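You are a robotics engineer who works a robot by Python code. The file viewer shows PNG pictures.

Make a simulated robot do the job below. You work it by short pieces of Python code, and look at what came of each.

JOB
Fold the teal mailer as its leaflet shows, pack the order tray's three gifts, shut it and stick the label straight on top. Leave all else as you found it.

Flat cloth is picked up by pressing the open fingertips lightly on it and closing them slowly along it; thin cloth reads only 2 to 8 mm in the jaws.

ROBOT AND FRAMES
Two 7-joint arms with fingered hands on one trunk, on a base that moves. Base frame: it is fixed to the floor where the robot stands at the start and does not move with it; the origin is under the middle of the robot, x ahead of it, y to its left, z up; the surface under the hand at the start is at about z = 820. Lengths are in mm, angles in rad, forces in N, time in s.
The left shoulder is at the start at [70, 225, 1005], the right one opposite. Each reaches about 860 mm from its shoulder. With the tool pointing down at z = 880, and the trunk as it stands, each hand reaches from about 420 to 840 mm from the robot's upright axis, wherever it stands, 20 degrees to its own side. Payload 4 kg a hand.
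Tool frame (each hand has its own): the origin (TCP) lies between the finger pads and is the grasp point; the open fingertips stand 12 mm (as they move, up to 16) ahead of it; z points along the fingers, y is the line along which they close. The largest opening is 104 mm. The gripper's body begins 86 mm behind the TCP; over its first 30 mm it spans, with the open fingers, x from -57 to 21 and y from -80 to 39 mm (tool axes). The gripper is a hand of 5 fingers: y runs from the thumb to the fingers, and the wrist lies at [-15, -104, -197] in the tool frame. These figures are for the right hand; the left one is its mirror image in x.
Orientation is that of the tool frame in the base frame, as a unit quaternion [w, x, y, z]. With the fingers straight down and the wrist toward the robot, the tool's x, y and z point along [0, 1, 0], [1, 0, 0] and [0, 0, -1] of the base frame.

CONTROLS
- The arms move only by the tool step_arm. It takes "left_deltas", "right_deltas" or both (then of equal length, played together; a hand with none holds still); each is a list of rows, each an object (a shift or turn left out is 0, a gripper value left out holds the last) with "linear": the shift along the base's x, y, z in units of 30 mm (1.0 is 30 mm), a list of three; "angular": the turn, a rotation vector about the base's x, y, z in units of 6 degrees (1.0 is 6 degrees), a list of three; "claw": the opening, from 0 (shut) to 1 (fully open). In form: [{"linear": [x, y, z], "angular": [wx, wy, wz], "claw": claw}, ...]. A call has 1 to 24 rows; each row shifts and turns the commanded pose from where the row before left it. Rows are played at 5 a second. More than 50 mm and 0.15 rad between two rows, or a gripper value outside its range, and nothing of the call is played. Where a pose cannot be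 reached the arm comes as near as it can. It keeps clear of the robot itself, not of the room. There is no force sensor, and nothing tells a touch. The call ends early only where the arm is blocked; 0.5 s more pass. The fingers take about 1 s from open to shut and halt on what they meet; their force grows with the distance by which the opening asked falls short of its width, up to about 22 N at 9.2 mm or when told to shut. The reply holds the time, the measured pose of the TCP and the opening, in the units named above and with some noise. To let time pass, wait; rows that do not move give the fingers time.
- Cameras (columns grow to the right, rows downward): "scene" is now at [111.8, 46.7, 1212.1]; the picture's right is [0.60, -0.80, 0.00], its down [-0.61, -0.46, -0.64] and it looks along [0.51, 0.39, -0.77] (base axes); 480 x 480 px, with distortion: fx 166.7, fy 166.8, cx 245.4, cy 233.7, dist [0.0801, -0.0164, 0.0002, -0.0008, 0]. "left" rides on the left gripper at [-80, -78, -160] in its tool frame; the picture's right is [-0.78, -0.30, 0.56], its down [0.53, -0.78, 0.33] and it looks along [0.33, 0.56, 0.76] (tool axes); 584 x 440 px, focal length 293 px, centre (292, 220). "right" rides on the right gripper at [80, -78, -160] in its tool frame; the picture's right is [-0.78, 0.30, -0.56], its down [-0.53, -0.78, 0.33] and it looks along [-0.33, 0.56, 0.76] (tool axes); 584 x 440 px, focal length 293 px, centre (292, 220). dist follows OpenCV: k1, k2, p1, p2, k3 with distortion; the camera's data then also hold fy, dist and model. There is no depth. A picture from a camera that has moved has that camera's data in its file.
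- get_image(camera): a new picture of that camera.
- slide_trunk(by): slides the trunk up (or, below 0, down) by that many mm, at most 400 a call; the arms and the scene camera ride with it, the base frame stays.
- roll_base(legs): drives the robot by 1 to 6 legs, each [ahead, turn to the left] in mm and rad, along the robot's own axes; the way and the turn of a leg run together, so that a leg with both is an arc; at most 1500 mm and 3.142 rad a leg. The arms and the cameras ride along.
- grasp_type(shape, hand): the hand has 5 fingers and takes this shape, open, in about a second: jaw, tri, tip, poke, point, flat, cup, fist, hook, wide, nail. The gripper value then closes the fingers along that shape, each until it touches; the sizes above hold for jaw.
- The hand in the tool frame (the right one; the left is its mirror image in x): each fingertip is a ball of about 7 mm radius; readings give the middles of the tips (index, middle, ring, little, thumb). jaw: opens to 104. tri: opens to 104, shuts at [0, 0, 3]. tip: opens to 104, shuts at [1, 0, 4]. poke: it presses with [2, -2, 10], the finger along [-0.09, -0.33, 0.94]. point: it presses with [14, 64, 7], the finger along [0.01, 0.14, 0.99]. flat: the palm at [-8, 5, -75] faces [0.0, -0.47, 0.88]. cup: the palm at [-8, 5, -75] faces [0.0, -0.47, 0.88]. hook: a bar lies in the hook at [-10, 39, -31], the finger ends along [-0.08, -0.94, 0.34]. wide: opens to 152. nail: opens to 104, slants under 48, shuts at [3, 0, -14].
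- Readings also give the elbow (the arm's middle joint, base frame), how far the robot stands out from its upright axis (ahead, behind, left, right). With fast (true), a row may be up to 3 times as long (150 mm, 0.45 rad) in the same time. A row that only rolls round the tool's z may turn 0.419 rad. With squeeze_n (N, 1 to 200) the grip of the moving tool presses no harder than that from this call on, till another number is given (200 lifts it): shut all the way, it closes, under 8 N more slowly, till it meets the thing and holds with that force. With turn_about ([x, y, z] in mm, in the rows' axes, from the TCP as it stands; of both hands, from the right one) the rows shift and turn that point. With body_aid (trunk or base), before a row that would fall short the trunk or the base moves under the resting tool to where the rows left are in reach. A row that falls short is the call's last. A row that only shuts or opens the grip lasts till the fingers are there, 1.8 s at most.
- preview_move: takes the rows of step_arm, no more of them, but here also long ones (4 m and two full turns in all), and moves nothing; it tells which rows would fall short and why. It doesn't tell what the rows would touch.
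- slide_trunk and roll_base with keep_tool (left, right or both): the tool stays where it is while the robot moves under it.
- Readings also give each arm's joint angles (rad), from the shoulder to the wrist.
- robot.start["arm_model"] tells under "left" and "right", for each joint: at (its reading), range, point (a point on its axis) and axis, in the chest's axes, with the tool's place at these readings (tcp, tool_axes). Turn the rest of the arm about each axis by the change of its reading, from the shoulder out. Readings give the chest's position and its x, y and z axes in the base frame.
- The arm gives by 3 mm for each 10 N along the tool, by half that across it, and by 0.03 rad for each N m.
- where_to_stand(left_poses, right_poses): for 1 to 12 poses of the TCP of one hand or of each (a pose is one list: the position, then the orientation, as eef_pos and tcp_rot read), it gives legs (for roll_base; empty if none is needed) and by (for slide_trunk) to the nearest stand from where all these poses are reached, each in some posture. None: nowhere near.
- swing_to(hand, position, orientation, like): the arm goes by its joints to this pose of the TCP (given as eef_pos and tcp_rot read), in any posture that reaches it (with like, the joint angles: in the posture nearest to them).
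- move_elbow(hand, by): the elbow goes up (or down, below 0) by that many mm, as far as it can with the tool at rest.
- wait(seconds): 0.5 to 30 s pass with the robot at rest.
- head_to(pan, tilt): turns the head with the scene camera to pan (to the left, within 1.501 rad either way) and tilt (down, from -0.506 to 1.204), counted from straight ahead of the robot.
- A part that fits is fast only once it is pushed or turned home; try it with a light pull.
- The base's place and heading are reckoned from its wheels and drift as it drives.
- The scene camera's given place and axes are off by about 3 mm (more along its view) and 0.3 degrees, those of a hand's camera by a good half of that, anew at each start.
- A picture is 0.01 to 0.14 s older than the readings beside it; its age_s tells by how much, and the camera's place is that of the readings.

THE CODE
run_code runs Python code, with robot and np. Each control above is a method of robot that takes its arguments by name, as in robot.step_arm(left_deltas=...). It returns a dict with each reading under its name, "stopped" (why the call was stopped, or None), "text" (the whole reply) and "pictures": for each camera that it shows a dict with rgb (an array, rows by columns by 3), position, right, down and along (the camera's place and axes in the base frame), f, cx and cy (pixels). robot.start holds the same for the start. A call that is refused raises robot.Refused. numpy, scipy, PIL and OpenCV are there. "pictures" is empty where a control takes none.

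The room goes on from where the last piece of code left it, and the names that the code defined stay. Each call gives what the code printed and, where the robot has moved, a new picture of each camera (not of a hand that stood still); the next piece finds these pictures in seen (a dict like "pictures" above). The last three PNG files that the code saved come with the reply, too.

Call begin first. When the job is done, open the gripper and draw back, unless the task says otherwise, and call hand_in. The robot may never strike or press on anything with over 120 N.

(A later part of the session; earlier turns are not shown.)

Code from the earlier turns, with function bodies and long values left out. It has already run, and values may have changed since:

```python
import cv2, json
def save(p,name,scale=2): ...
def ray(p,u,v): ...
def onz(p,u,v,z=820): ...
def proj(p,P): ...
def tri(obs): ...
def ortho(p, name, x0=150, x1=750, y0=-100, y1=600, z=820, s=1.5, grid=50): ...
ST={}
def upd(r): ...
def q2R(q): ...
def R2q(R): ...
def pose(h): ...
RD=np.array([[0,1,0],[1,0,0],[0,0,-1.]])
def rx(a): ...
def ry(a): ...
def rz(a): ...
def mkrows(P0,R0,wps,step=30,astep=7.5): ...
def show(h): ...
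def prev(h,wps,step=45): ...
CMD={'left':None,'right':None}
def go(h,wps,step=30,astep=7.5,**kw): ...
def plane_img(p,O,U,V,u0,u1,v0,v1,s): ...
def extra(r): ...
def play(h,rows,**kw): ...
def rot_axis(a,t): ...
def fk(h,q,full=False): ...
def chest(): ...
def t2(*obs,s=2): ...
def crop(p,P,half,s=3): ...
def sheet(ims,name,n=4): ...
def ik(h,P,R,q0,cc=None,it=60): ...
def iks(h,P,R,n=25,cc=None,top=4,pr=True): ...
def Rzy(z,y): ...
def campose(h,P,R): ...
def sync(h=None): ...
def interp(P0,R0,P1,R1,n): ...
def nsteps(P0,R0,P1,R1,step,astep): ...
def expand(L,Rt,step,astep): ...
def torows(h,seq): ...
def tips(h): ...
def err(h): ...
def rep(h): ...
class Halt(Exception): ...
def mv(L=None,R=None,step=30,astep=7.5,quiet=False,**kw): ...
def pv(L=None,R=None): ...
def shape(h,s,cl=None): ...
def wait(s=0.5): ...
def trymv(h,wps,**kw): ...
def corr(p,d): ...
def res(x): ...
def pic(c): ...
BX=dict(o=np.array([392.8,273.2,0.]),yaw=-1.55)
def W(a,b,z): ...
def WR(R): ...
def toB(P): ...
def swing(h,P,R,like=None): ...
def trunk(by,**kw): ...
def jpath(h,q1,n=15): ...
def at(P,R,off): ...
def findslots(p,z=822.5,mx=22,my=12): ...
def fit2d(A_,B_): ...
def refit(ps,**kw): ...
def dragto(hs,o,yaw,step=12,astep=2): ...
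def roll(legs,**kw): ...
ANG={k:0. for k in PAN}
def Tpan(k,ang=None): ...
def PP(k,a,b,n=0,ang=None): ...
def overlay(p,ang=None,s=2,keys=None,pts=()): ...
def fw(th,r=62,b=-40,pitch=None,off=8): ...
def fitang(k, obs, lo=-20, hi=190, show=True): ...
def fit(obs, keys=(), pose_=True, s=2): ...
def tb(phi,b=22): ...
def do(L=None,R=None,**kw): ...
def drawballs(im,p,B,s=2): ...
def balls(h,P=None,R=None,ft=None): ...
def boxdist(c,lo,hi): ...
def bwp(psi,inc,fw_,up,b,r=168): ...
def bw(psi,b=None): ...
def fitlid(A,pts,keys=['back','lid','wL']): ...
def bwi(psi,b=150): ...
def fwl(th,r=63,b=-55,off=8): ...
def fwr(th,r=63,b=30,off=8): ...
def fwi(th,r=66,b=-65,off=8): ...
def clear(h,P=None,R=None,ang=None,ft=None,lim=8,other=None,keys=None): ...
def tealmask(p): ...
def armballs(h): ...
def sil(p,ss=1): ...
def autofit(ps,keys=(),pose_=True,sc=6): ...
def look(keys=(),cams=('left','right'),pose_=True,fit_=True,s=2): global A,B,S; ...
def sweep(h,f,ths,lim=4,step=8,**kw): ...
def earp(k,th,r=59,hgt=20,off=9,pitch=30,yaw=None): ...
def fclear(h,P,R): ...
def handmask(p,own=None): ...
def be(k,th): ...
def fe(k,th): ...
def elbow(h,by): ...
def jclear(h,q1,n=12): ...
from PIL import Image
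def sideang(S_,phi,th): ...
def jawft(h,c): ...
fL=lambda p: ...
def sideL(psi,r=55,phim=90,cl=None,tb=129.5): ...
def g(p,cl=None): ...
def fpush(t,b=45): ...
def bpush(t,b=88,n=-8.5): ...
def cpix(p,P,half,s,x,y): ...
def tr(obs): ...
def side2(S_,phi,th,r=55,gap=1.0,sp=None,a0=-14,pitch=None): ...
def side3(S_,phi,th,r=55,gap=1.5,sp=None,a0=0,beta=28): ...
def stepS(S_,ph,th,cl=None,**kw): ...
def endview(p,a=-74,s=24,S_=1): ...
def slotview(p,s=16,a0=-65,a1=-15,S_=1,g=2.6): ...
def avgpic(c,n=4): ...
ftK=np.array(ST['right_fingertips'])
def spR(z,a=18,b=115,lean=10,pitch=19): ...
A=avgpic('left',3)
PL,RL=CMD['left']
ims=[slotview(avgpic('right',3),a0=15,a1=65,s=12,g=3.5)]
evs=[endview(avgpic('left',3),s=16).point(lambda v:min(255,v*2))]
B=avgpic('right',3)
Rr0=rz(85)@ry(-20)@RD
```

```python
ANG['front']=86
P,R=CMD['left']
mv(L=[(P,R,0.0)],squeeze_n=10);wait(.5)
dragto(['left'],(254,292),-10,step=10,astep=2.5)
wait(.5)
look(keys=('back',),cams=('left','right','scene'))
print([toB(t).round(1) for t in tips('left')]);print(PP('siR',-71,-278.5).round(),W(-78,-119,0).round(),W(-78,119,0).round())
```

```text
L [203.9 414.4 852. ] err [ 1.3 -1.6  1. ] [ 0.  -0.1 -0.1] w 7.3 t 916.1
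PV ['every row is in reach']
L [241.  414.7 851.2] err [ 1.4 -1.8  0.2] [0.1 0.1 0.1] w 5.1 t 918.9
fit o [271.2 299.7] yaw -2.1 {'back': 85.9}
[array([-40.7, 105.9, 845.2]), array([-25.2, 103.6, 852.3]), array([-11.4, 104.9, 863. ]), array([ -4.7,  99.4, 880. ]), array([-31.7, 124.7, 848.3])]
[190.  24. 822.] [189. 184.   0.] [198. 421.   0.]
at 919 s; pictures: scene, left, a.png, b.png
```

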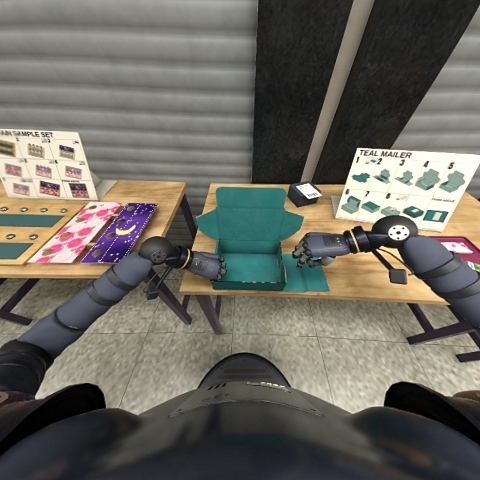

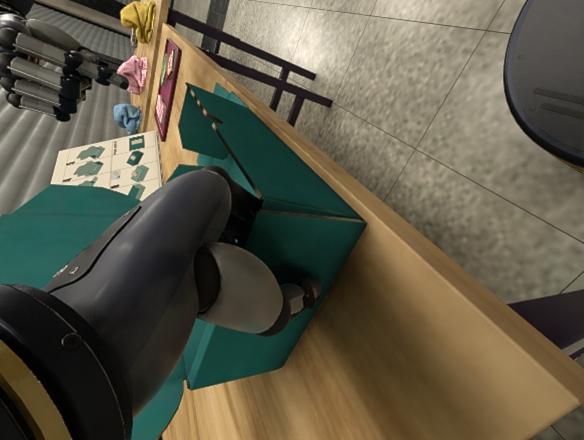

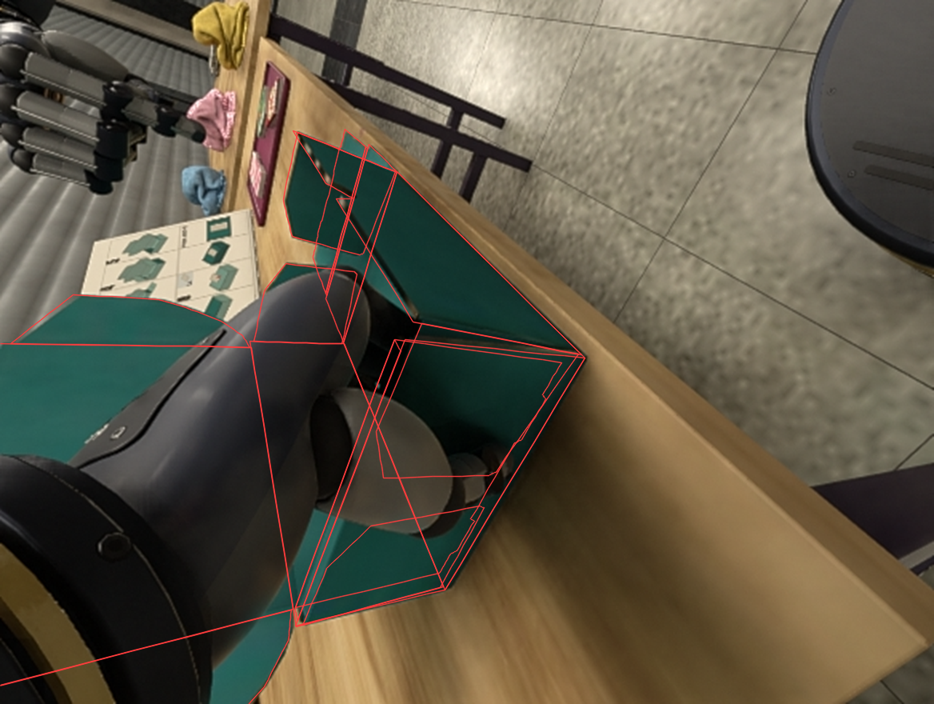

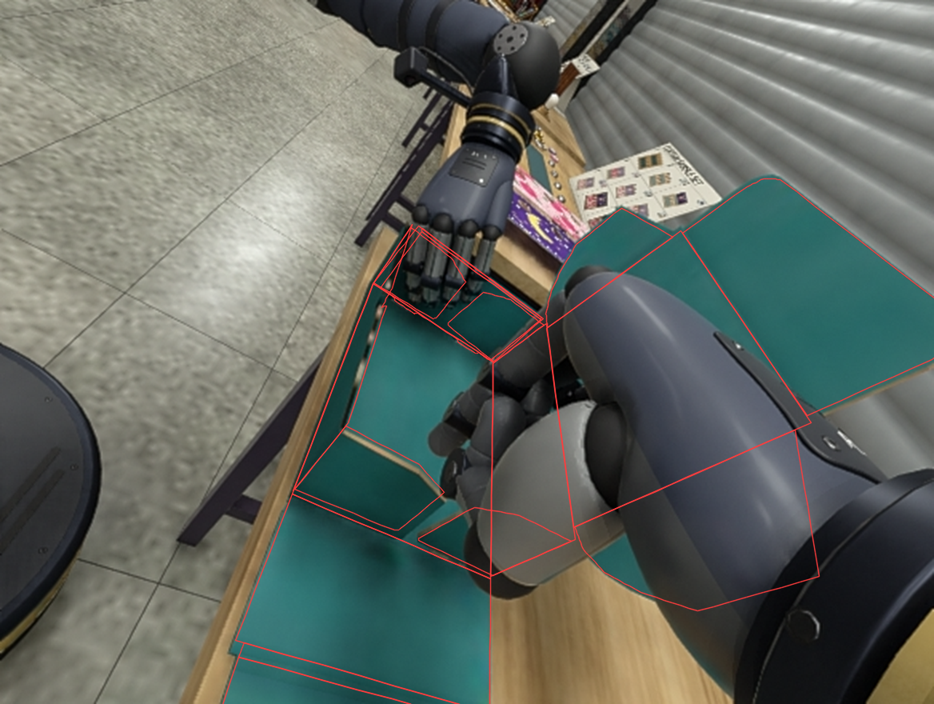

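```python
Rk=rz(85)@ry(-8)@RD
def kp(a,b,z): return at(W(a,b,z),Rk,ftK[0]),Rk,1
print(clear('right',*kp(-50,-70,872)[:2],lim=10),clear('right',*kp(-72,-70,872)[:2],lim=10))
do(R=[kp(-50,-70,945),kp(-50,-70,872)],step=15)
do(R=[kp(-70,-70,872),kp(-72-28,-67,872)],step=6)
c0=W(-34,116,0);BX['yaw']=-10.5;BX['o']=c0-rz(-10.5)@np.array([-34,116,0])
look(keys=('back',),cams=('left','right','scene'))
print([toB(t).round(1) for t in tips('left')]);print(PP('siR',-71,-278.5).round(),W(-78,-119,0).round(),W(-78,119,0).round())
```

```text
[(1, 'tIP', 'feR'), (9, 'tmcp', 'feR')] [(-2, 'dip0', 'front'), (-2, 'tIP', 'front'), (-1, 'mp0', 'front'), (1, 'tIP', 'feR'), (1, 'tip0', 'front'), (6, 'pip0', 'front'), (8, 'tmcp', 'front')]
PV ['every row is in reach']
R [217.8 230.6 877.9] err [-2.8  1.1  3.4] [ 0.   0.  -0.1] w 0.0 t 922.0
PV ['every row is in reach']
R [167.8 236.2 875.6] err [-2.9  1.8  1.1] [ 0.  -0.1 -0.1] w 0.0 t 924.5
fit o [252.3 297.6] yaw -11.6 {'back': 85.6}
[array([-39.4, 104.8, 846.4]), array([-24. , 103.8, 852.4]), array([-10.9, 104.9, 863.3]), array([ -3.2, 102.9, 880.2]), array([-32.2, 124.3, 849.4])]
[127.  39. 822.] [152. 197.   0.] [200. 430.   0.]
at 924 s; pictures: scene, right, a.png, b.png
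```

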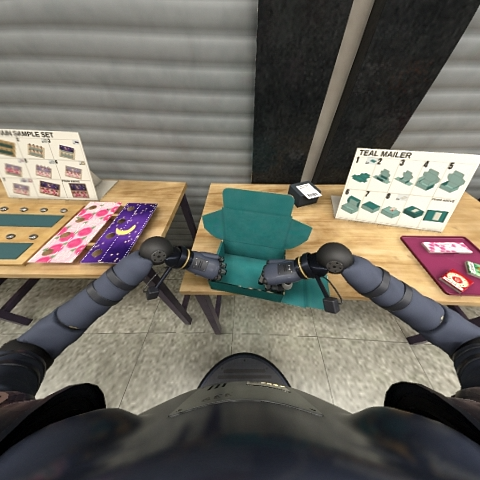

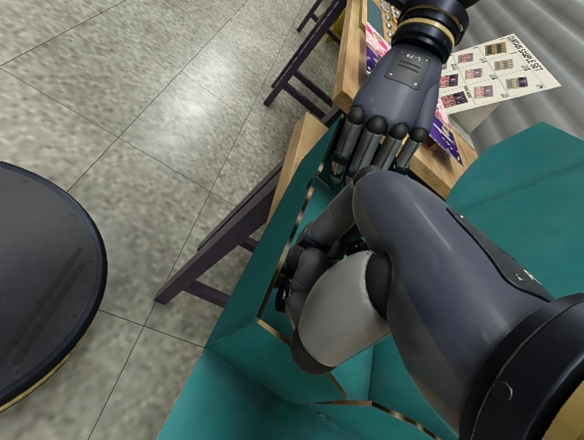

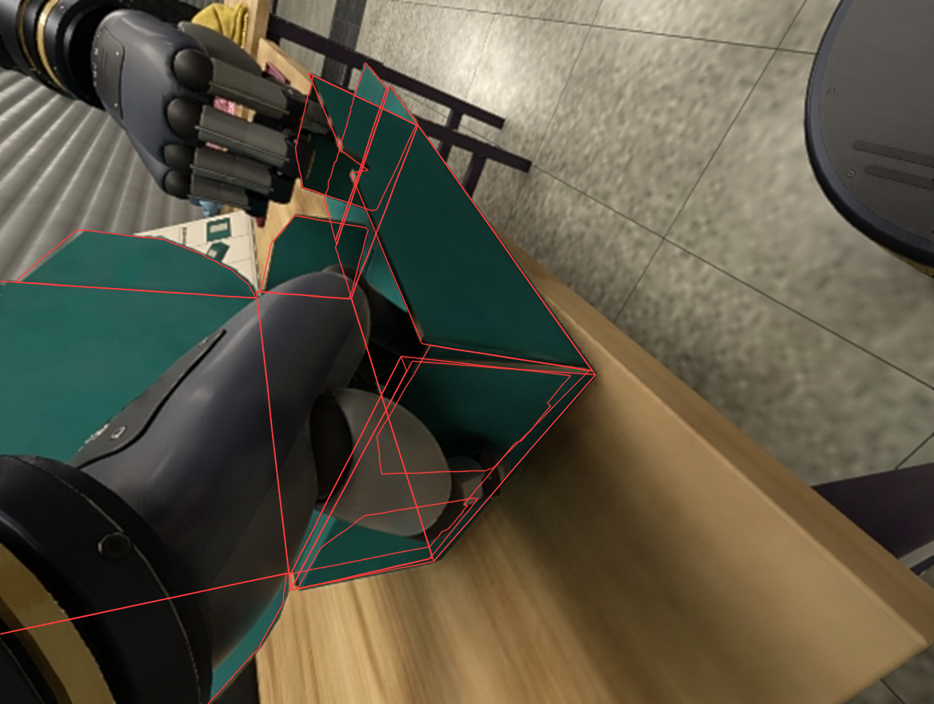

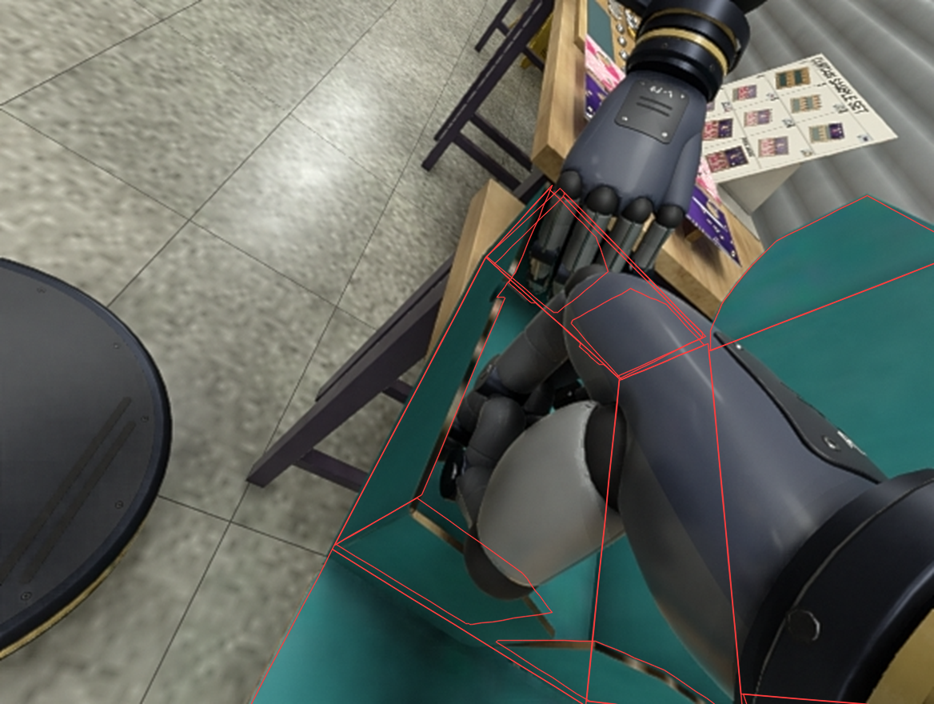

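```python
P,R=CMD['left']
mv(L=[(P,R,0.35)],squeeze_n=200,quiet=True)
Pr,Rr=CMD['right']
do(R=[(Pr+[12,0,0],Rr,1),(Pr+[14,0,75],Rr,1),(np.array([170,90,950.]),rz(78)@ry(-25)@RD,1)],step=15)
RhL=WR(ry(-6)@rz(-90)@RD)
do(L=[(P+[0,0,80],R,.35),(W(-14,36,935),RhL,.6)],step=15)
look(keys=('back','feR','beR'),cams=('left','right','scene'));refit([A,B])
print(clear('left',W(-14,36,836),RhL,ft=jawft('left',.6),lim=10))
```

```text
PV ['every row is in reach']
R [166.3  89.8 953.4] err [-3.7 -0.2  3.4] [-0.  -0.1 -0.3] w 0.0 t 929.6
PV ['every row is in reach']
L [246.6 333.4 935.6] err [ 0.8 -2.3  0.6] [0.  0.  0.2] w 60.6 t 932.6
fit o [254.4 296.3] yaw -12.1 {'back': 86.4, 'feR': 87.7, 'beR': 98.1}
few slots [(3, array([185.8548884 , 192.85550909]))]
[(2, 'thumb', 'base'), (2, 'tip0', 'base'), (3, 'tip1', 'base'), (3, 'tmcp', 'siL'), (4, 'tip0', 'table'), (5, 'thumb', 'table'), (5, 'tmcp', 'feL')]
at 933 s; pictures: scene, right, left, a.png, b.png
```

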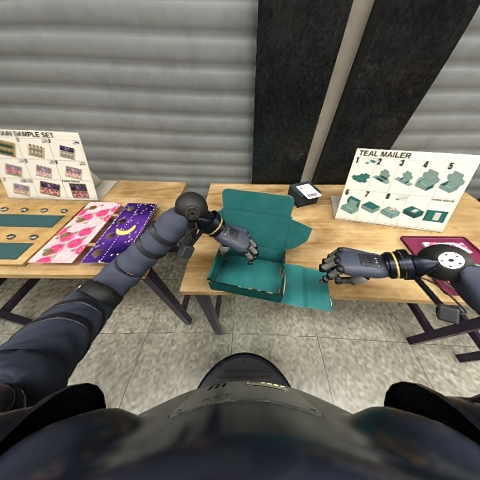

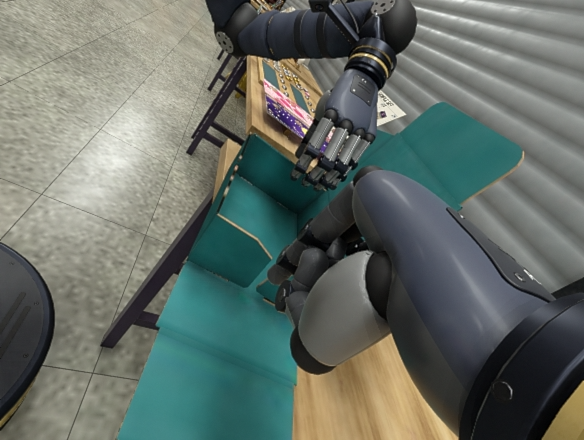

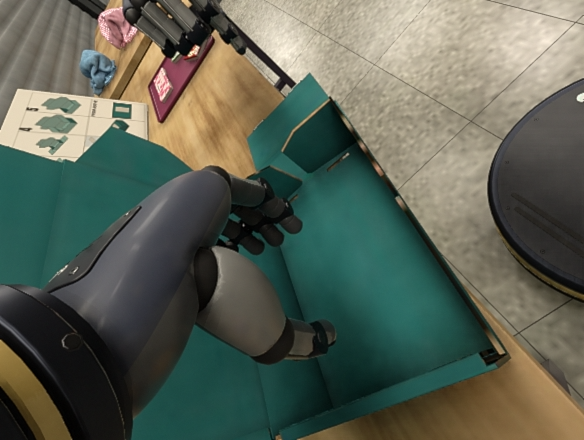

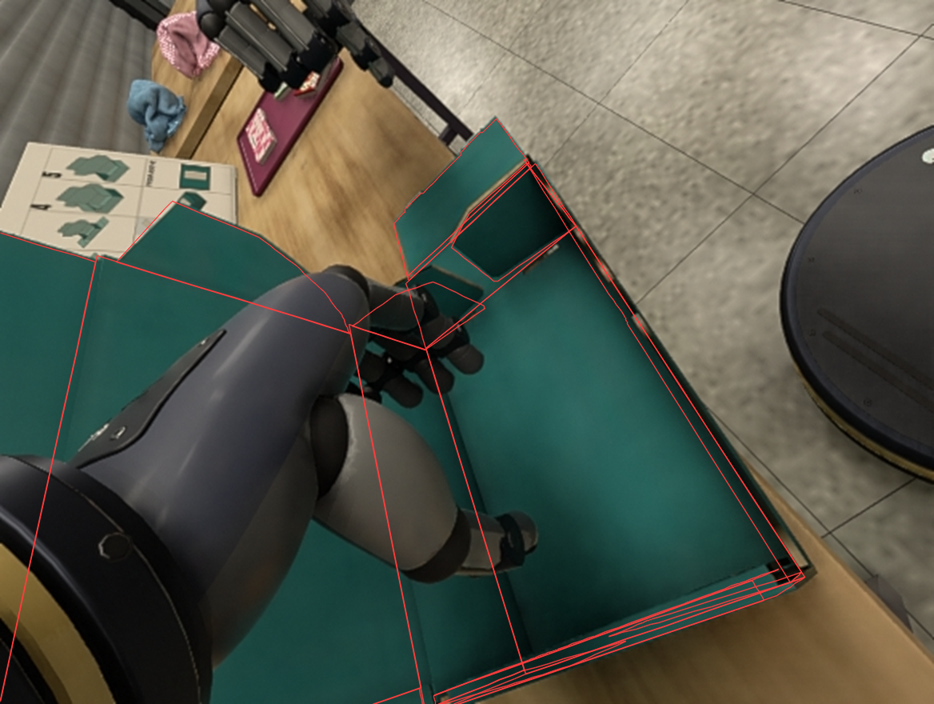

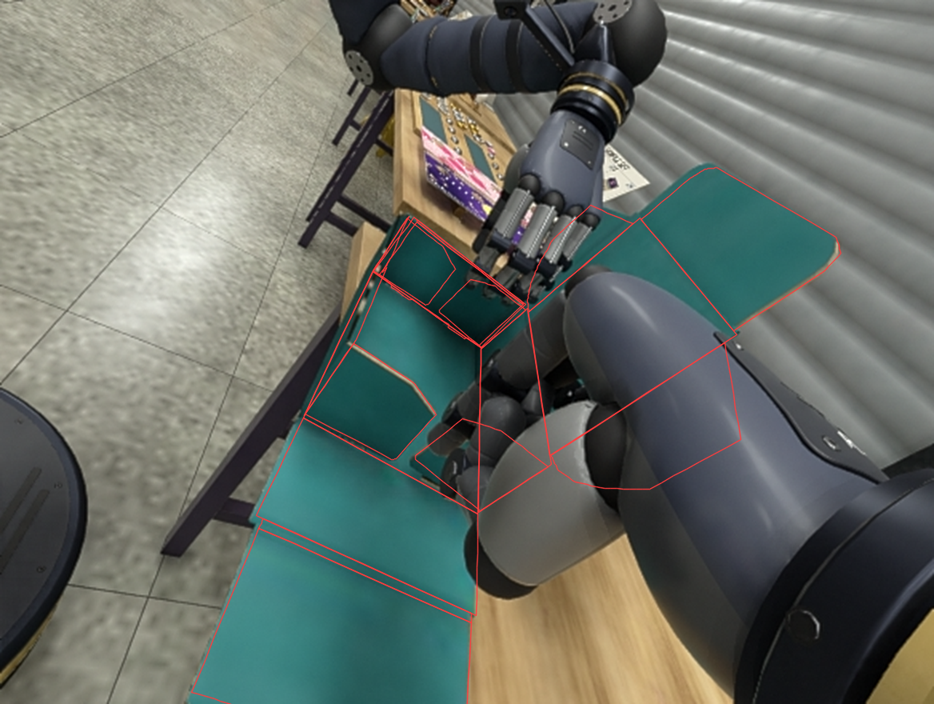

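```python
ANG['beR']=89;ANG['feR']=88;BX['o']=np.array([253.2,296.5,0]);BX['yaw']=-12.
do(L=[(W(-14,36,850),RhL,.6),(W(-14,36,836),RhL,.6)],step=15)
mv(L=[(W(-14,36,826.5),RhL,.6)],step=6)
shape('right','jaw',.45)
look(keys=('back',),cams=('left','right','scene'))
def sideR(psi,r=55,cl=None):
    phi=min(psi,90);th=psi-phi;ang=sideang('R',phi,th)
    pitch=np.interp(psi,[-10,0,45,90,135,180,210,240,270],[82,82,72,52,35,20,10,2,0])
    az=np.interp(psi,[0,20,35,80],[35,35,50,90])
    a0=np.interp(psi,[0,20,80],[-54,-54,-14])
    R=WR(rz(az)@ry(-pitch)@RD)
    C=PP('siR',a0,-(203.5+r),-8.5,ang)
    if cl is None: cl=np.interp(psi,[0,30,60],[.2,.2,.45]) if psi<115 else .58
    return at(C,R,jawft('right',cl)[0]),R,float(cl),ang
q=np.array(ST['right_joint angles'])
for psi in [180,165,150,135,120,105,90,75,60,45,37,30,25,20,15,10,5,0,-11]:
    P,R,cl,ang=sideR(psi)
    q,e,el=ik('right',P,R,q)
    print(psi,P.round(0),round(cl,2),[x for x in clear('right',P,R,ang,jawft('right',cl),lim=12,other=balls('left')) if x[2]!='siR'][:4],[x for x in clear('right',P,R,ang,jawft('right',cl),lim=14,keys=['base'])][:2],q.round(1),round(e,3),el.round())
```

```text
PV ['every row is in reach']
L [248.5 331.4 835.9] err [ 1.5 -3.2 -0.1] [-0.1 -0.1  0.2] w 60.6 t 934.3
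L [246.7 330.5 835.3] err [-0.3 -4.1  8.8] [-0.7 -0.3  0.2] w 60.4 t 935.0
fit o [252.  296.6] yaw -11.7 {'back': 86.5}
180 [225. 204. 904.] 0.58 [(3, 'thumb', 'feR'), (3, 'thumb', 'soR'), (8, 'thumb', 'spR')] [] [ 0.4  1.  -0.6  2.1  1.6 -0.9 -0.7] 0.0 [ -12. -178. 1007.]
165 [224. 201. 915.] 0.58 [(5, 'thumb', 'soR'), (6, 'thumb', 'spR'), (9, 'thumb', 'feR')] [] [ 0.4  1.  -0.6  2.1  1.7 -0.9 -0.8] 0.0 [ -25. -184. 1009.]
150 [223. 194. 925.] 0.58 [(10, 'thumb', 'soR'), (10, 'thumb', 'spR')] [] [ 0.3  1.  -0.5  2.1  1.9 -0.8 -0.9] 0.0 [ -41. -190. 1011.]
135 [221. 184. 932.] 0.58 [] [] [ 0.2  1.  -0.4  2.1  2.  -0.8 -1.1] 0.0 [ -58. -193. 1011.]
120 [218. 173. 936.] 0.58 [] [] [ 0.1  1.  -0.3  2.1  2.2 -0.8 -1.3] 0.0 [ -76. -192. 1004.]
105 [217. 165. 942.] 0.45 [] [] [-0.   1.  -0.2  2.   2.3 -0.9 -1.4] 0.0 [ -91. -185.  993.]
90 [214. 152. 940.] 0.45 [] [] [-0.1  0.9 -0.2  2.   2.4 -1.  -1.5] 0.0 [-107. -175.  979.]
75 [202. 120. 930.] 0.45 [] [] [-0.3  0.9 -0.   1.9  2.5 -1.  -1.7] 0.001 [-147. -165.  970.]
60 [183.  93. 912.] 0.45 [] [] [-0.5  0.7  0.2  1.9  2.6 -1.  -1.9] 0.0 [-219. -130.  957.]
45 [167.  73. 893.] 0.33 [] [] [-0.7  0.5  0.3  1.9  2.7 -1.  -2.1] 0.0 [-269.  -70.  939.]
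37 [159.  64. 880.] 0.26 [] [] [-0.7  0.4  0.3  1.9  2.7 -1.  -2.2] 0.0 [-289.  -38.  934.]
30 [152.  58. 868.] 0.2 [] [] [-0.7  0.3  0.3  1.9  2.7 -1.  -2.2] 0.0 [-302.   -6.  930.]
25 [148.  54. 857.] 0.2 [] [] [-0.7  0.2  0.3  1.9  2.7 -1.1 -2.3] 0.0 [-308.   19.  927.]
20 [143.  51. 845.] 0.2 [] [] [-0.7  0.1  0.3  1.8  2.7 -1.1 -2.4] 0.0 [-311.   44.  924.]
15 [143.  48. 833.] 0.2 [] [] [-0.7  0.1  0.3  1.8  2.7 -1.1 -2.4] 0.0 [-304.   45.  918.]
10 [143.  47. 821.] 0.2 [] [] [-0.7  0.1  0.3  1.7  2.7 -1.2 -2.4] 0.0 [-295.   46.  912.]
5 [143.  46. 809.] 0.2 [] [] [-0.6  0.1  0.3  1.6  2.7 -1.2 -2.4] 0.0 [-287.   47.  906.]
0 [143.  46. 796.] 0.2 [] [] [-0.6  0.1  0.3  1.6  2.7 -1.3 -2.5] 0.0 [-277.   48.  900.]
-11 [144.  50. 770.] 0.2 [] [] [-0.5  0.1  0.3  1.4  2.7 -1.4 -2.5] 0.0 [-262.   49.  892.]
at 938 s; pictures: scene, right, left, a.png, b.png
```

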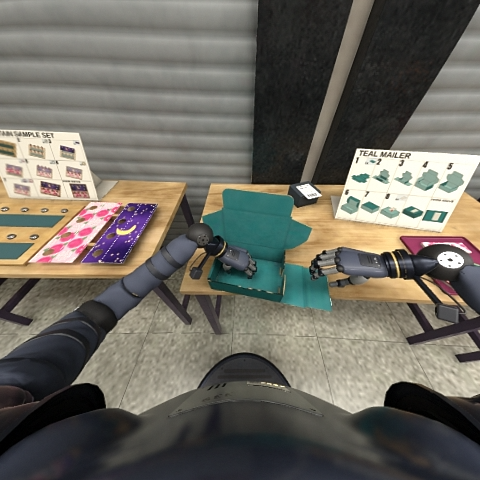

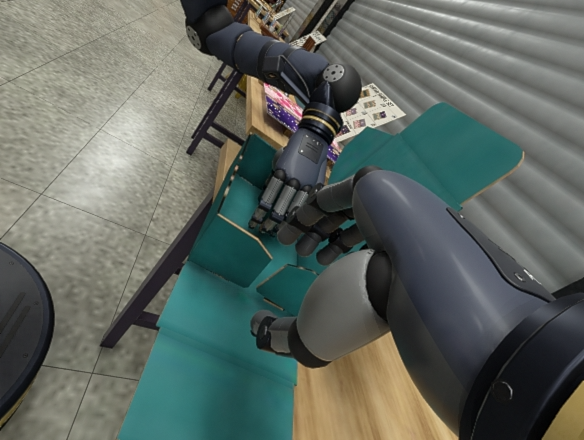

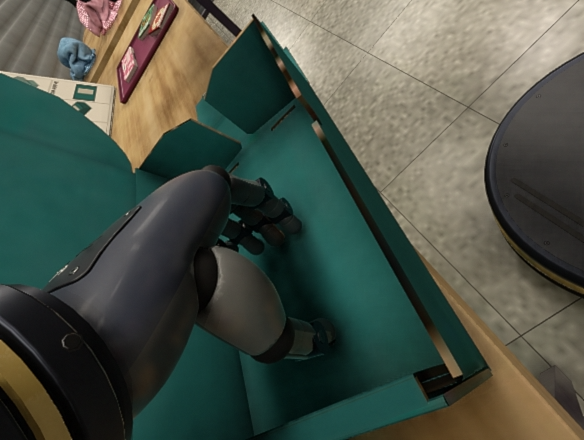

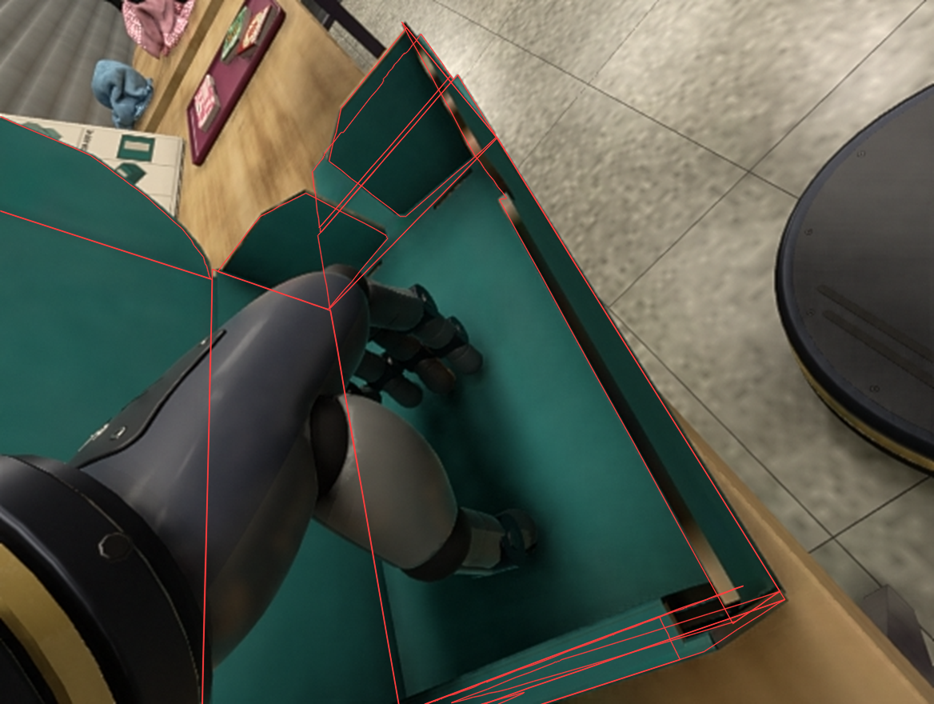

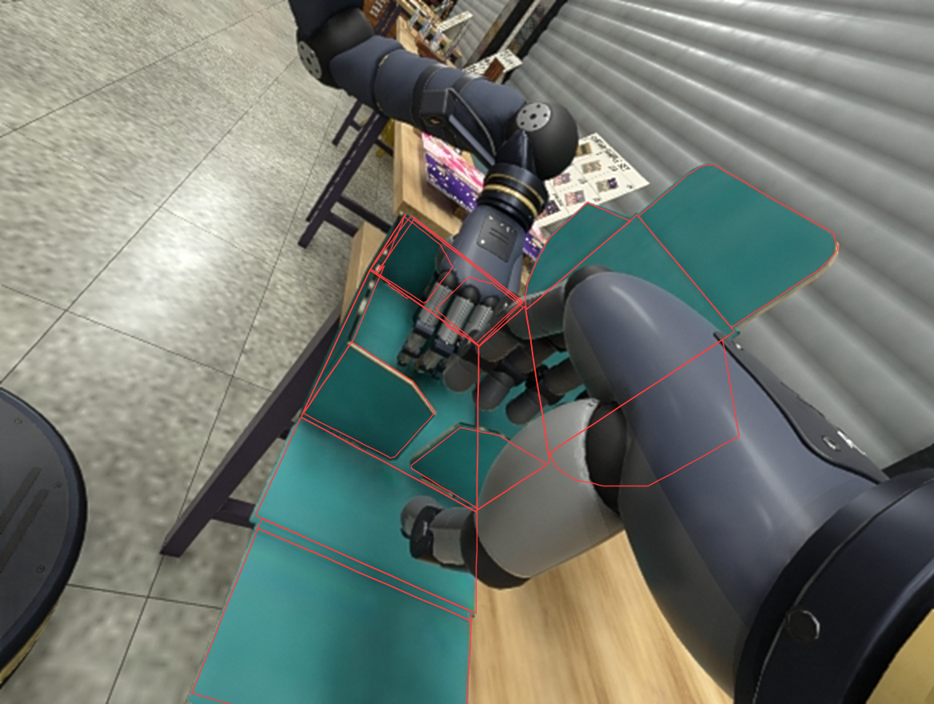

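```python
P,R,cl,ang=sideR(-11)
w=[(np.array([110,20,880.]),R,.2),(np.array([80,20,830.]),R,.2),(np.array([80,20,P[2]]),R,.2),(P,R,.2)]
seq=expand(None,w,12,4)['right']
for s_ in seq:
    x=clear('right',s_[0],s_[1],ft=jawft('right',.3),lim=10)
    if x: print(s_[0].round(),x[:2])
do(R=w)
print(ST['right_fingertips'],tips('right').round())
look(fit_=False)
```

```text
[123.  40. 770.] [(9, 'dip1', 'siR')]
[133.  45. 770.] [(4, 'dip1', 'siR'), (5, 'mp1', 'siR')]
[144.  50. 770.] [(-1, 'mp1', 'siR'), (2, 'mp0', 'siR')]
PV ['every row is in reach']
R [141.6  49.4 772.1] err [-2.4 -1.   2.2] [ 0.  -0.  -0.1] w 19.2 t 942.7
[[6.1, 16.4, 3.8], [-10.5, 17.8, 4.0], [-27.3, 17.8, 1.0], [-43.4, 20.2, -11.3], [-0.2, -18.2, 3.2]] [[145.  57. 788.]
 [152.  42. 789.]
 [156.  26. 790.]
 [151.   6. 794.]
 [142.  49. 754.]]
at 943 s; pictures: scene, right, left, a.png, b.png
```

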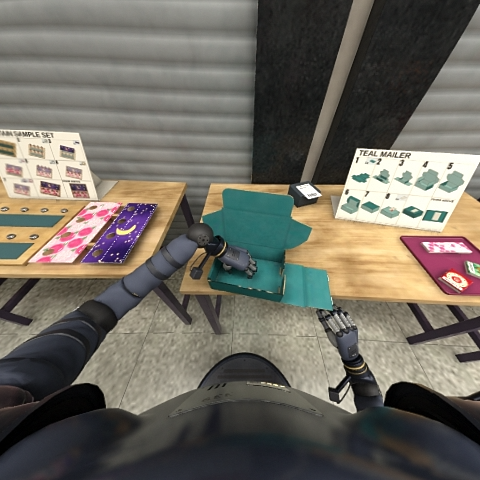

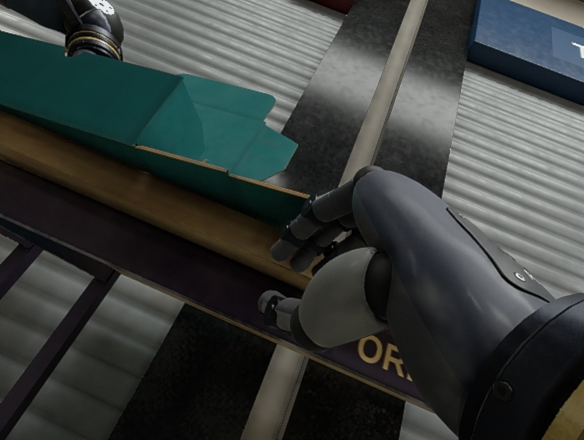

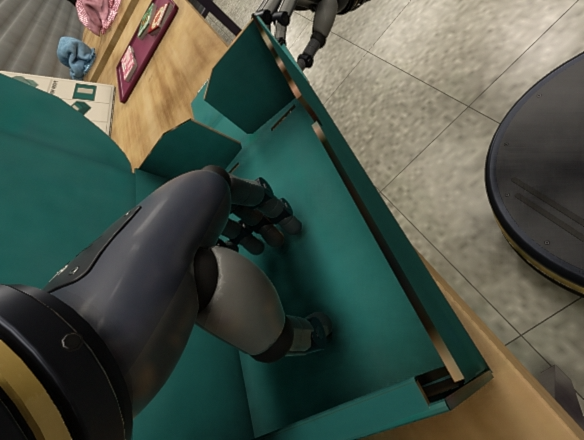

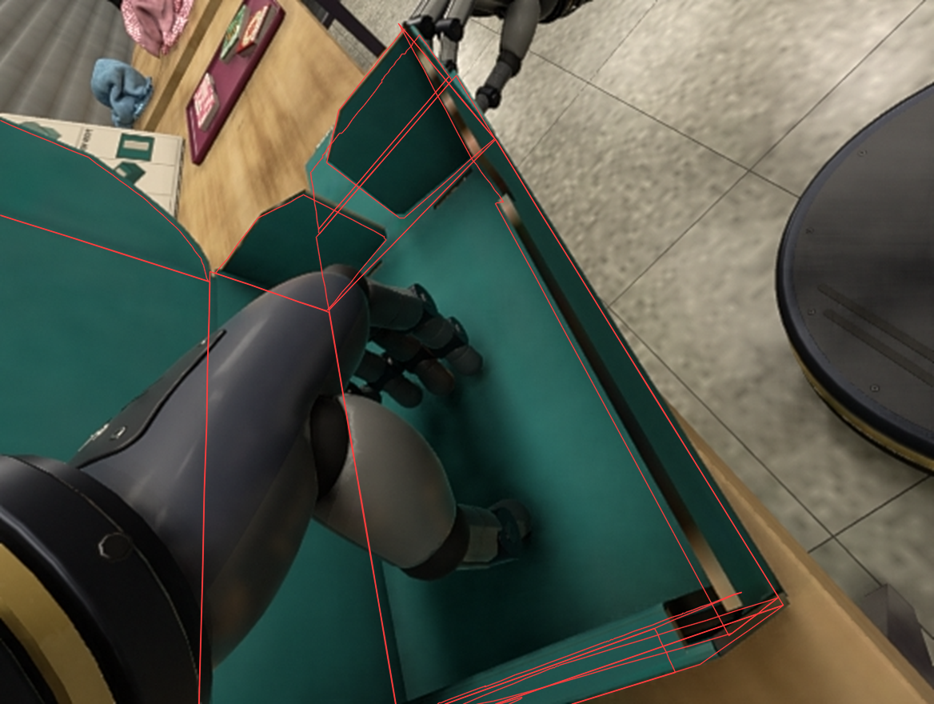

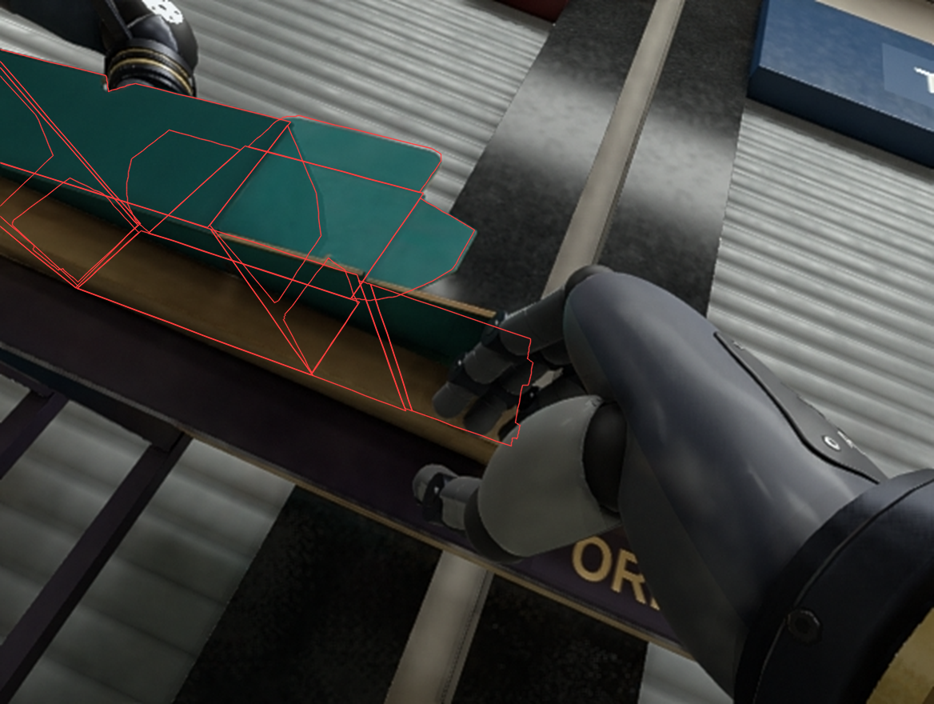

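```python
fR=lambda p:sideR(p)[:3]
sweep('right',fR,[[-5,0],[5,10],[15,20],[25,30],[37,45],[52,60]],lim=6.5)
ANG.update(soR=52,spR=8,siR=8)
look(keys=('soR','siR'),pose_=True);rep('left');print(ST['left_fingertips'])
```

```text
[-5, 0] [-4.1 -0.5  3.1]; [5, 10] [-3.2 -0.6  0.7]; [15, 20] [-5.1 -0.7  2. ]; [25, 30] [-3.6  0.5  2.7]; [37, 45] [-5.6 -1.4  2.9]; [52, 60] [-3.7 -0.1  2.7]; 
fit o [251.4 296.3] yaw -11.6 {'soR': 49.9, 'siR': 12.9}
L [247.7 331.4 835.3] err [ 0.7 -3.2  8.8] [-0.4 -0.2  0.1] w 58.3 t 951.0
[[-5.9, 36.8, 4.1], [11.6, 37.3, 3.7], [27.7, 37.6, 0.3], [42.9, 40.0, -12.4], [0.2, -34.5, 3.4]]
at 951 s; pictures: scene, right, a.png, b.png
```

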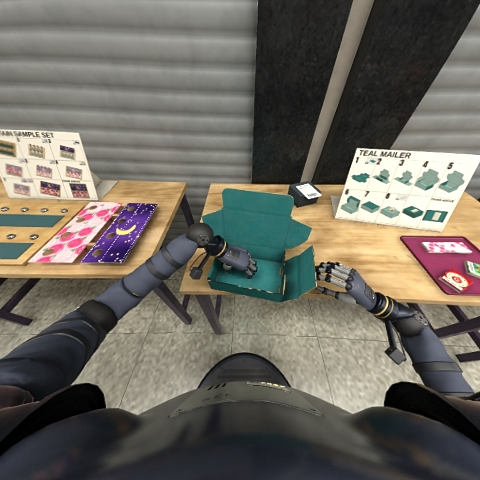

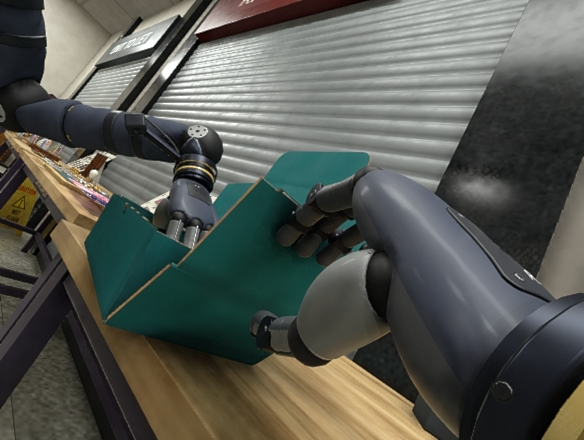

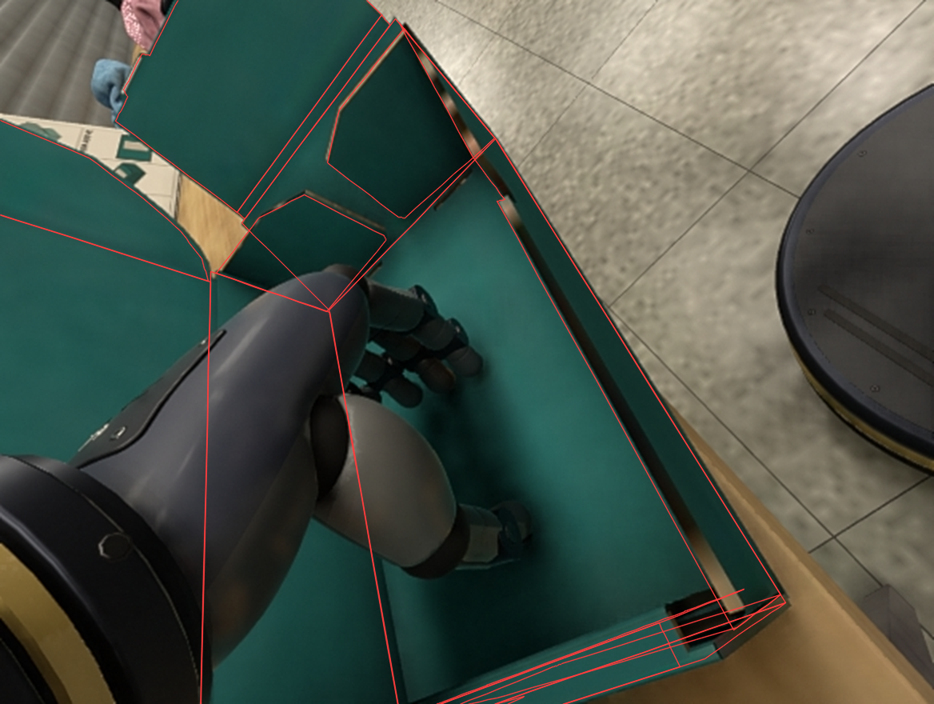

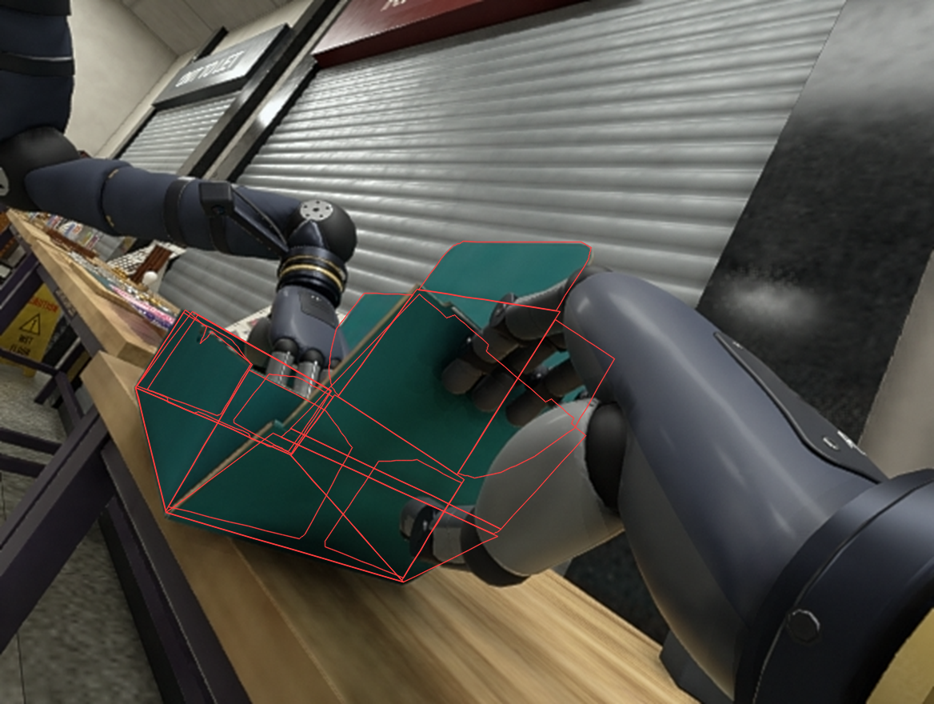

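```python
OFR=np.array([3.,0,-2.])
def fR(p):
    P,R,c,_=sideR(p);return P+OFR,R,c
sweep('right',fR,[[67,75],[82,90],[97,105],[112,120],[128,135],[143,150],[158,165],[173,180]],lim=6.5)
ANG.update(soR=90,spR=45,siR=45)
look(fit_=False);rep('left');print([toB(t).round(1) for t in tips('right')])
```

```text
[67, 75] [-4.4 -0.3  2.4]; [82, 90] [-4.7  0.5  4.3]; [97, 105] [-4.7  1.1  2. ]; [112, 120] [-3.6 -0.5  1.6]; [128, 135] [-5.4  0.9  2.5]; [143, 150] [-4.1 -0.4  4.8]; [158, 165] [-3.2  0.1  3.6]; [173, 180] [-5.2  0.8  3.5]; 
L [247.7 331.5 835.3] err [ 0.7 -3.1  8.8] [-0.4 -0.2  0.1] w 58.2 t 959.5
[array([-16.5, -59.1, 913.2]), array([  0.8, -58.4, 915. ]), array([ 17.5, -59.6, 917.5]), array([ 32.8, -63. , 929.7]), array([ -10.2, -129.7,  889.8])]
at 959 s; pictures: scene, right, a.png, b.png
```

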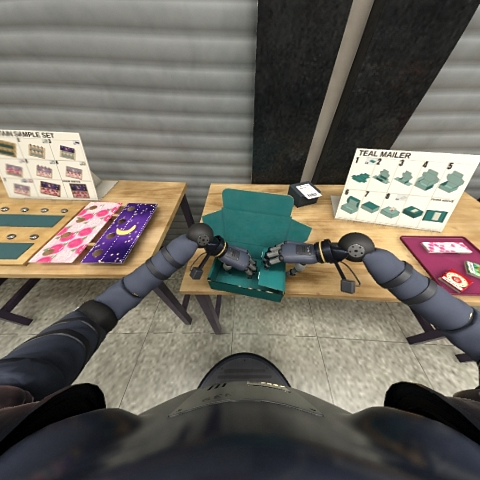

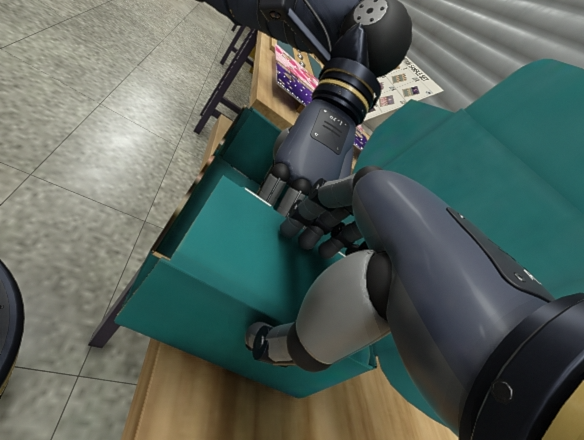

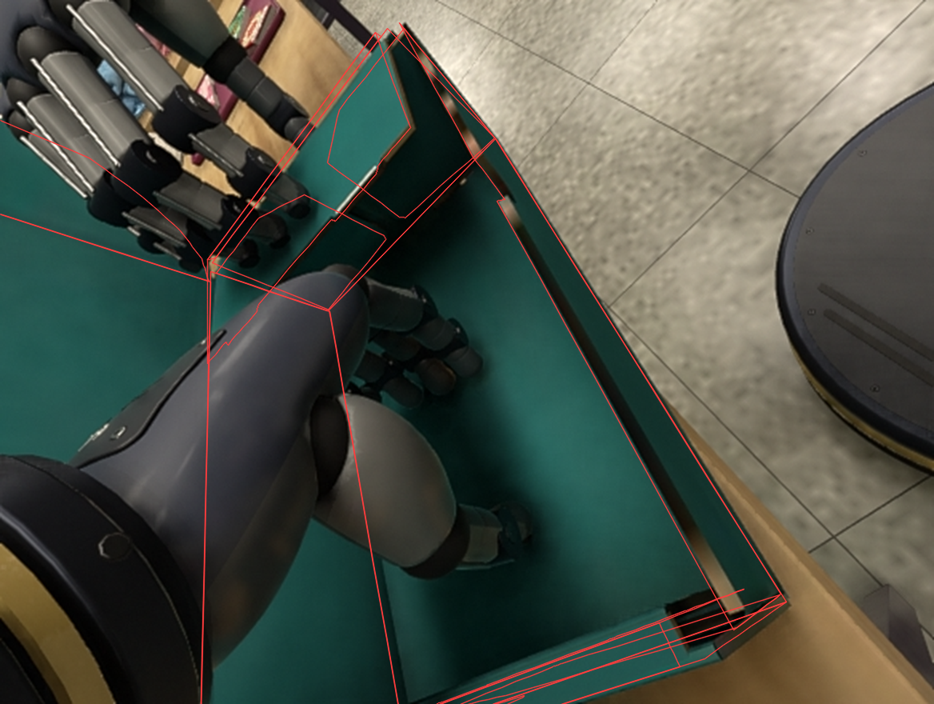

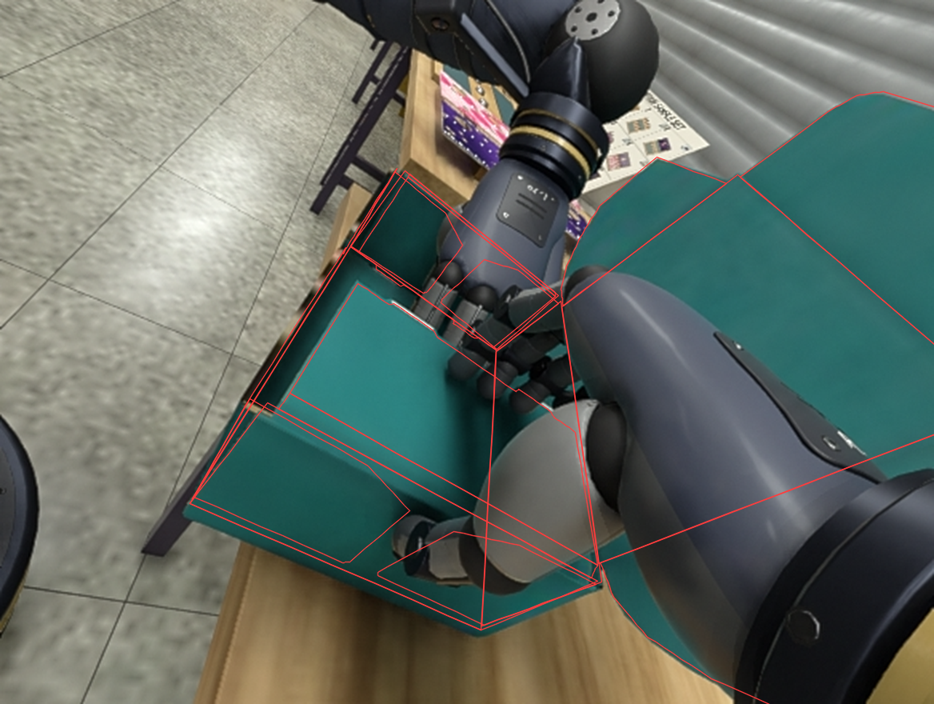

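```python
def stepS(S_,ph,th,cl=None,**kw):
    h='left' if S_=='L' else 'right'
    P,R,c,ang=side3(S_,ph,th,**kw)
    if S_=='R': P=P+OFR
    mv(**{S_:[(P,R,c if cl is None else cl)]},step=14,astep=8,quiet=True);wait(.5)
    e,a=err(h)
    if S_=='R': e=e+OFR
    print(ph,th,'err',e.round(1),a.round(1),'w',ST[h+'_grip_width'],'asked',round(104*(c if cl is None else cl)),[toB(t).round()[1:] for t in tips(h)[[0,4]]])
    return e,a
for ph,th,cl in ((88.5,103,.58),(88.5,114,.58),(88.5,126,None),(88.5,137,None),(89,147,None),(89,156,None),(89.5,164,None)):
    e,a=stepS('R',ph,th,cl=cl,r=53,gap=2.5,beta=0,a0=-14,sp=th/2)
    if e[2]>5: break
ANG.update(soR=90,spR=th/2,siR=th/2)
look(fit_=False)
def endview(p,a=-74,s=24,S_=1,g=2.2):
    Rb=rz(BX['yaw']);im=plane_img(p,W(a,0,0),Rb@np.array([0,-1.*S_,0])*1.0,np.array([0,0,1.]),-132,-102,888,910,s).astype(float)
    im=np.clip(im*g,0,255).astype(np.uint8).copy()
    for b in range(105,131,5): cv2.line(im,(int((132-b)*s),0),(int((132-b)*s),12),(255,255,0),1);cv2.putText(im,str(b),(int((132-b)*s)-12,26),0,.4,(255,255,0))
    for z in range(890,910,5): cv2.line(im,(0,int((910-z)*s)),(12,int((910-z)*s)),(255,255,0),1);cv2.putText(im,str(z),(14,int((910-z)*s)+4),0,.4,(255,255,0))
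    return Image.fromarray(im)
sheet([crop(B,W(-74,-115,895),40,6),crop(A,W(-40,-100,835),40,6)],'c.png',2)
```

```text
88.5 103 err [-0.7  1.   1.1] [ 0.4 -0.1 -0.2] w 59.9 asked 60 [array([-61., 902.]), array([-133.,  883.])]
88.5 114 err [-0.9  0.1  1.8] [ 0.2 -0.   0.1] w 59.7 asked 60 [array([-62., 892.]), array([-135.,  878.])]
88.5 126 err [-1.3  1.   0.9] [-0.1 -0.2  0.1] w 49.2 asked 51 [array([-69., 881.]), array([-132.,  872.])]
88.5 137 err [-1.6  1.3  1. ] [ 0.3 -0.3  0.2] w 41.5 asked 45 [array([-74., 873.]), array([-130.,  867.])]
89 147 err [-2.7  0.9  1. ] [ 0.  -0.   0.2] w 37.4 asked 39 [array([-79., 863.]), array([-131.,  862.])]
89 156 err [-1.3 -0.9  0.4] [-0.   0.1  0.2] w 28.7 asked 32 [array([-87., 857.]), array([-130.,  857.])]
89.5 164 err [-1.  -1.2  2.3] [ 0.  -0.2  0.2] w 26.4 asked 26 [array([-93., 855.]), array([-131.,  856.])]
at 968 s; pictures: scene, right, a.png, b.png, c.png
```

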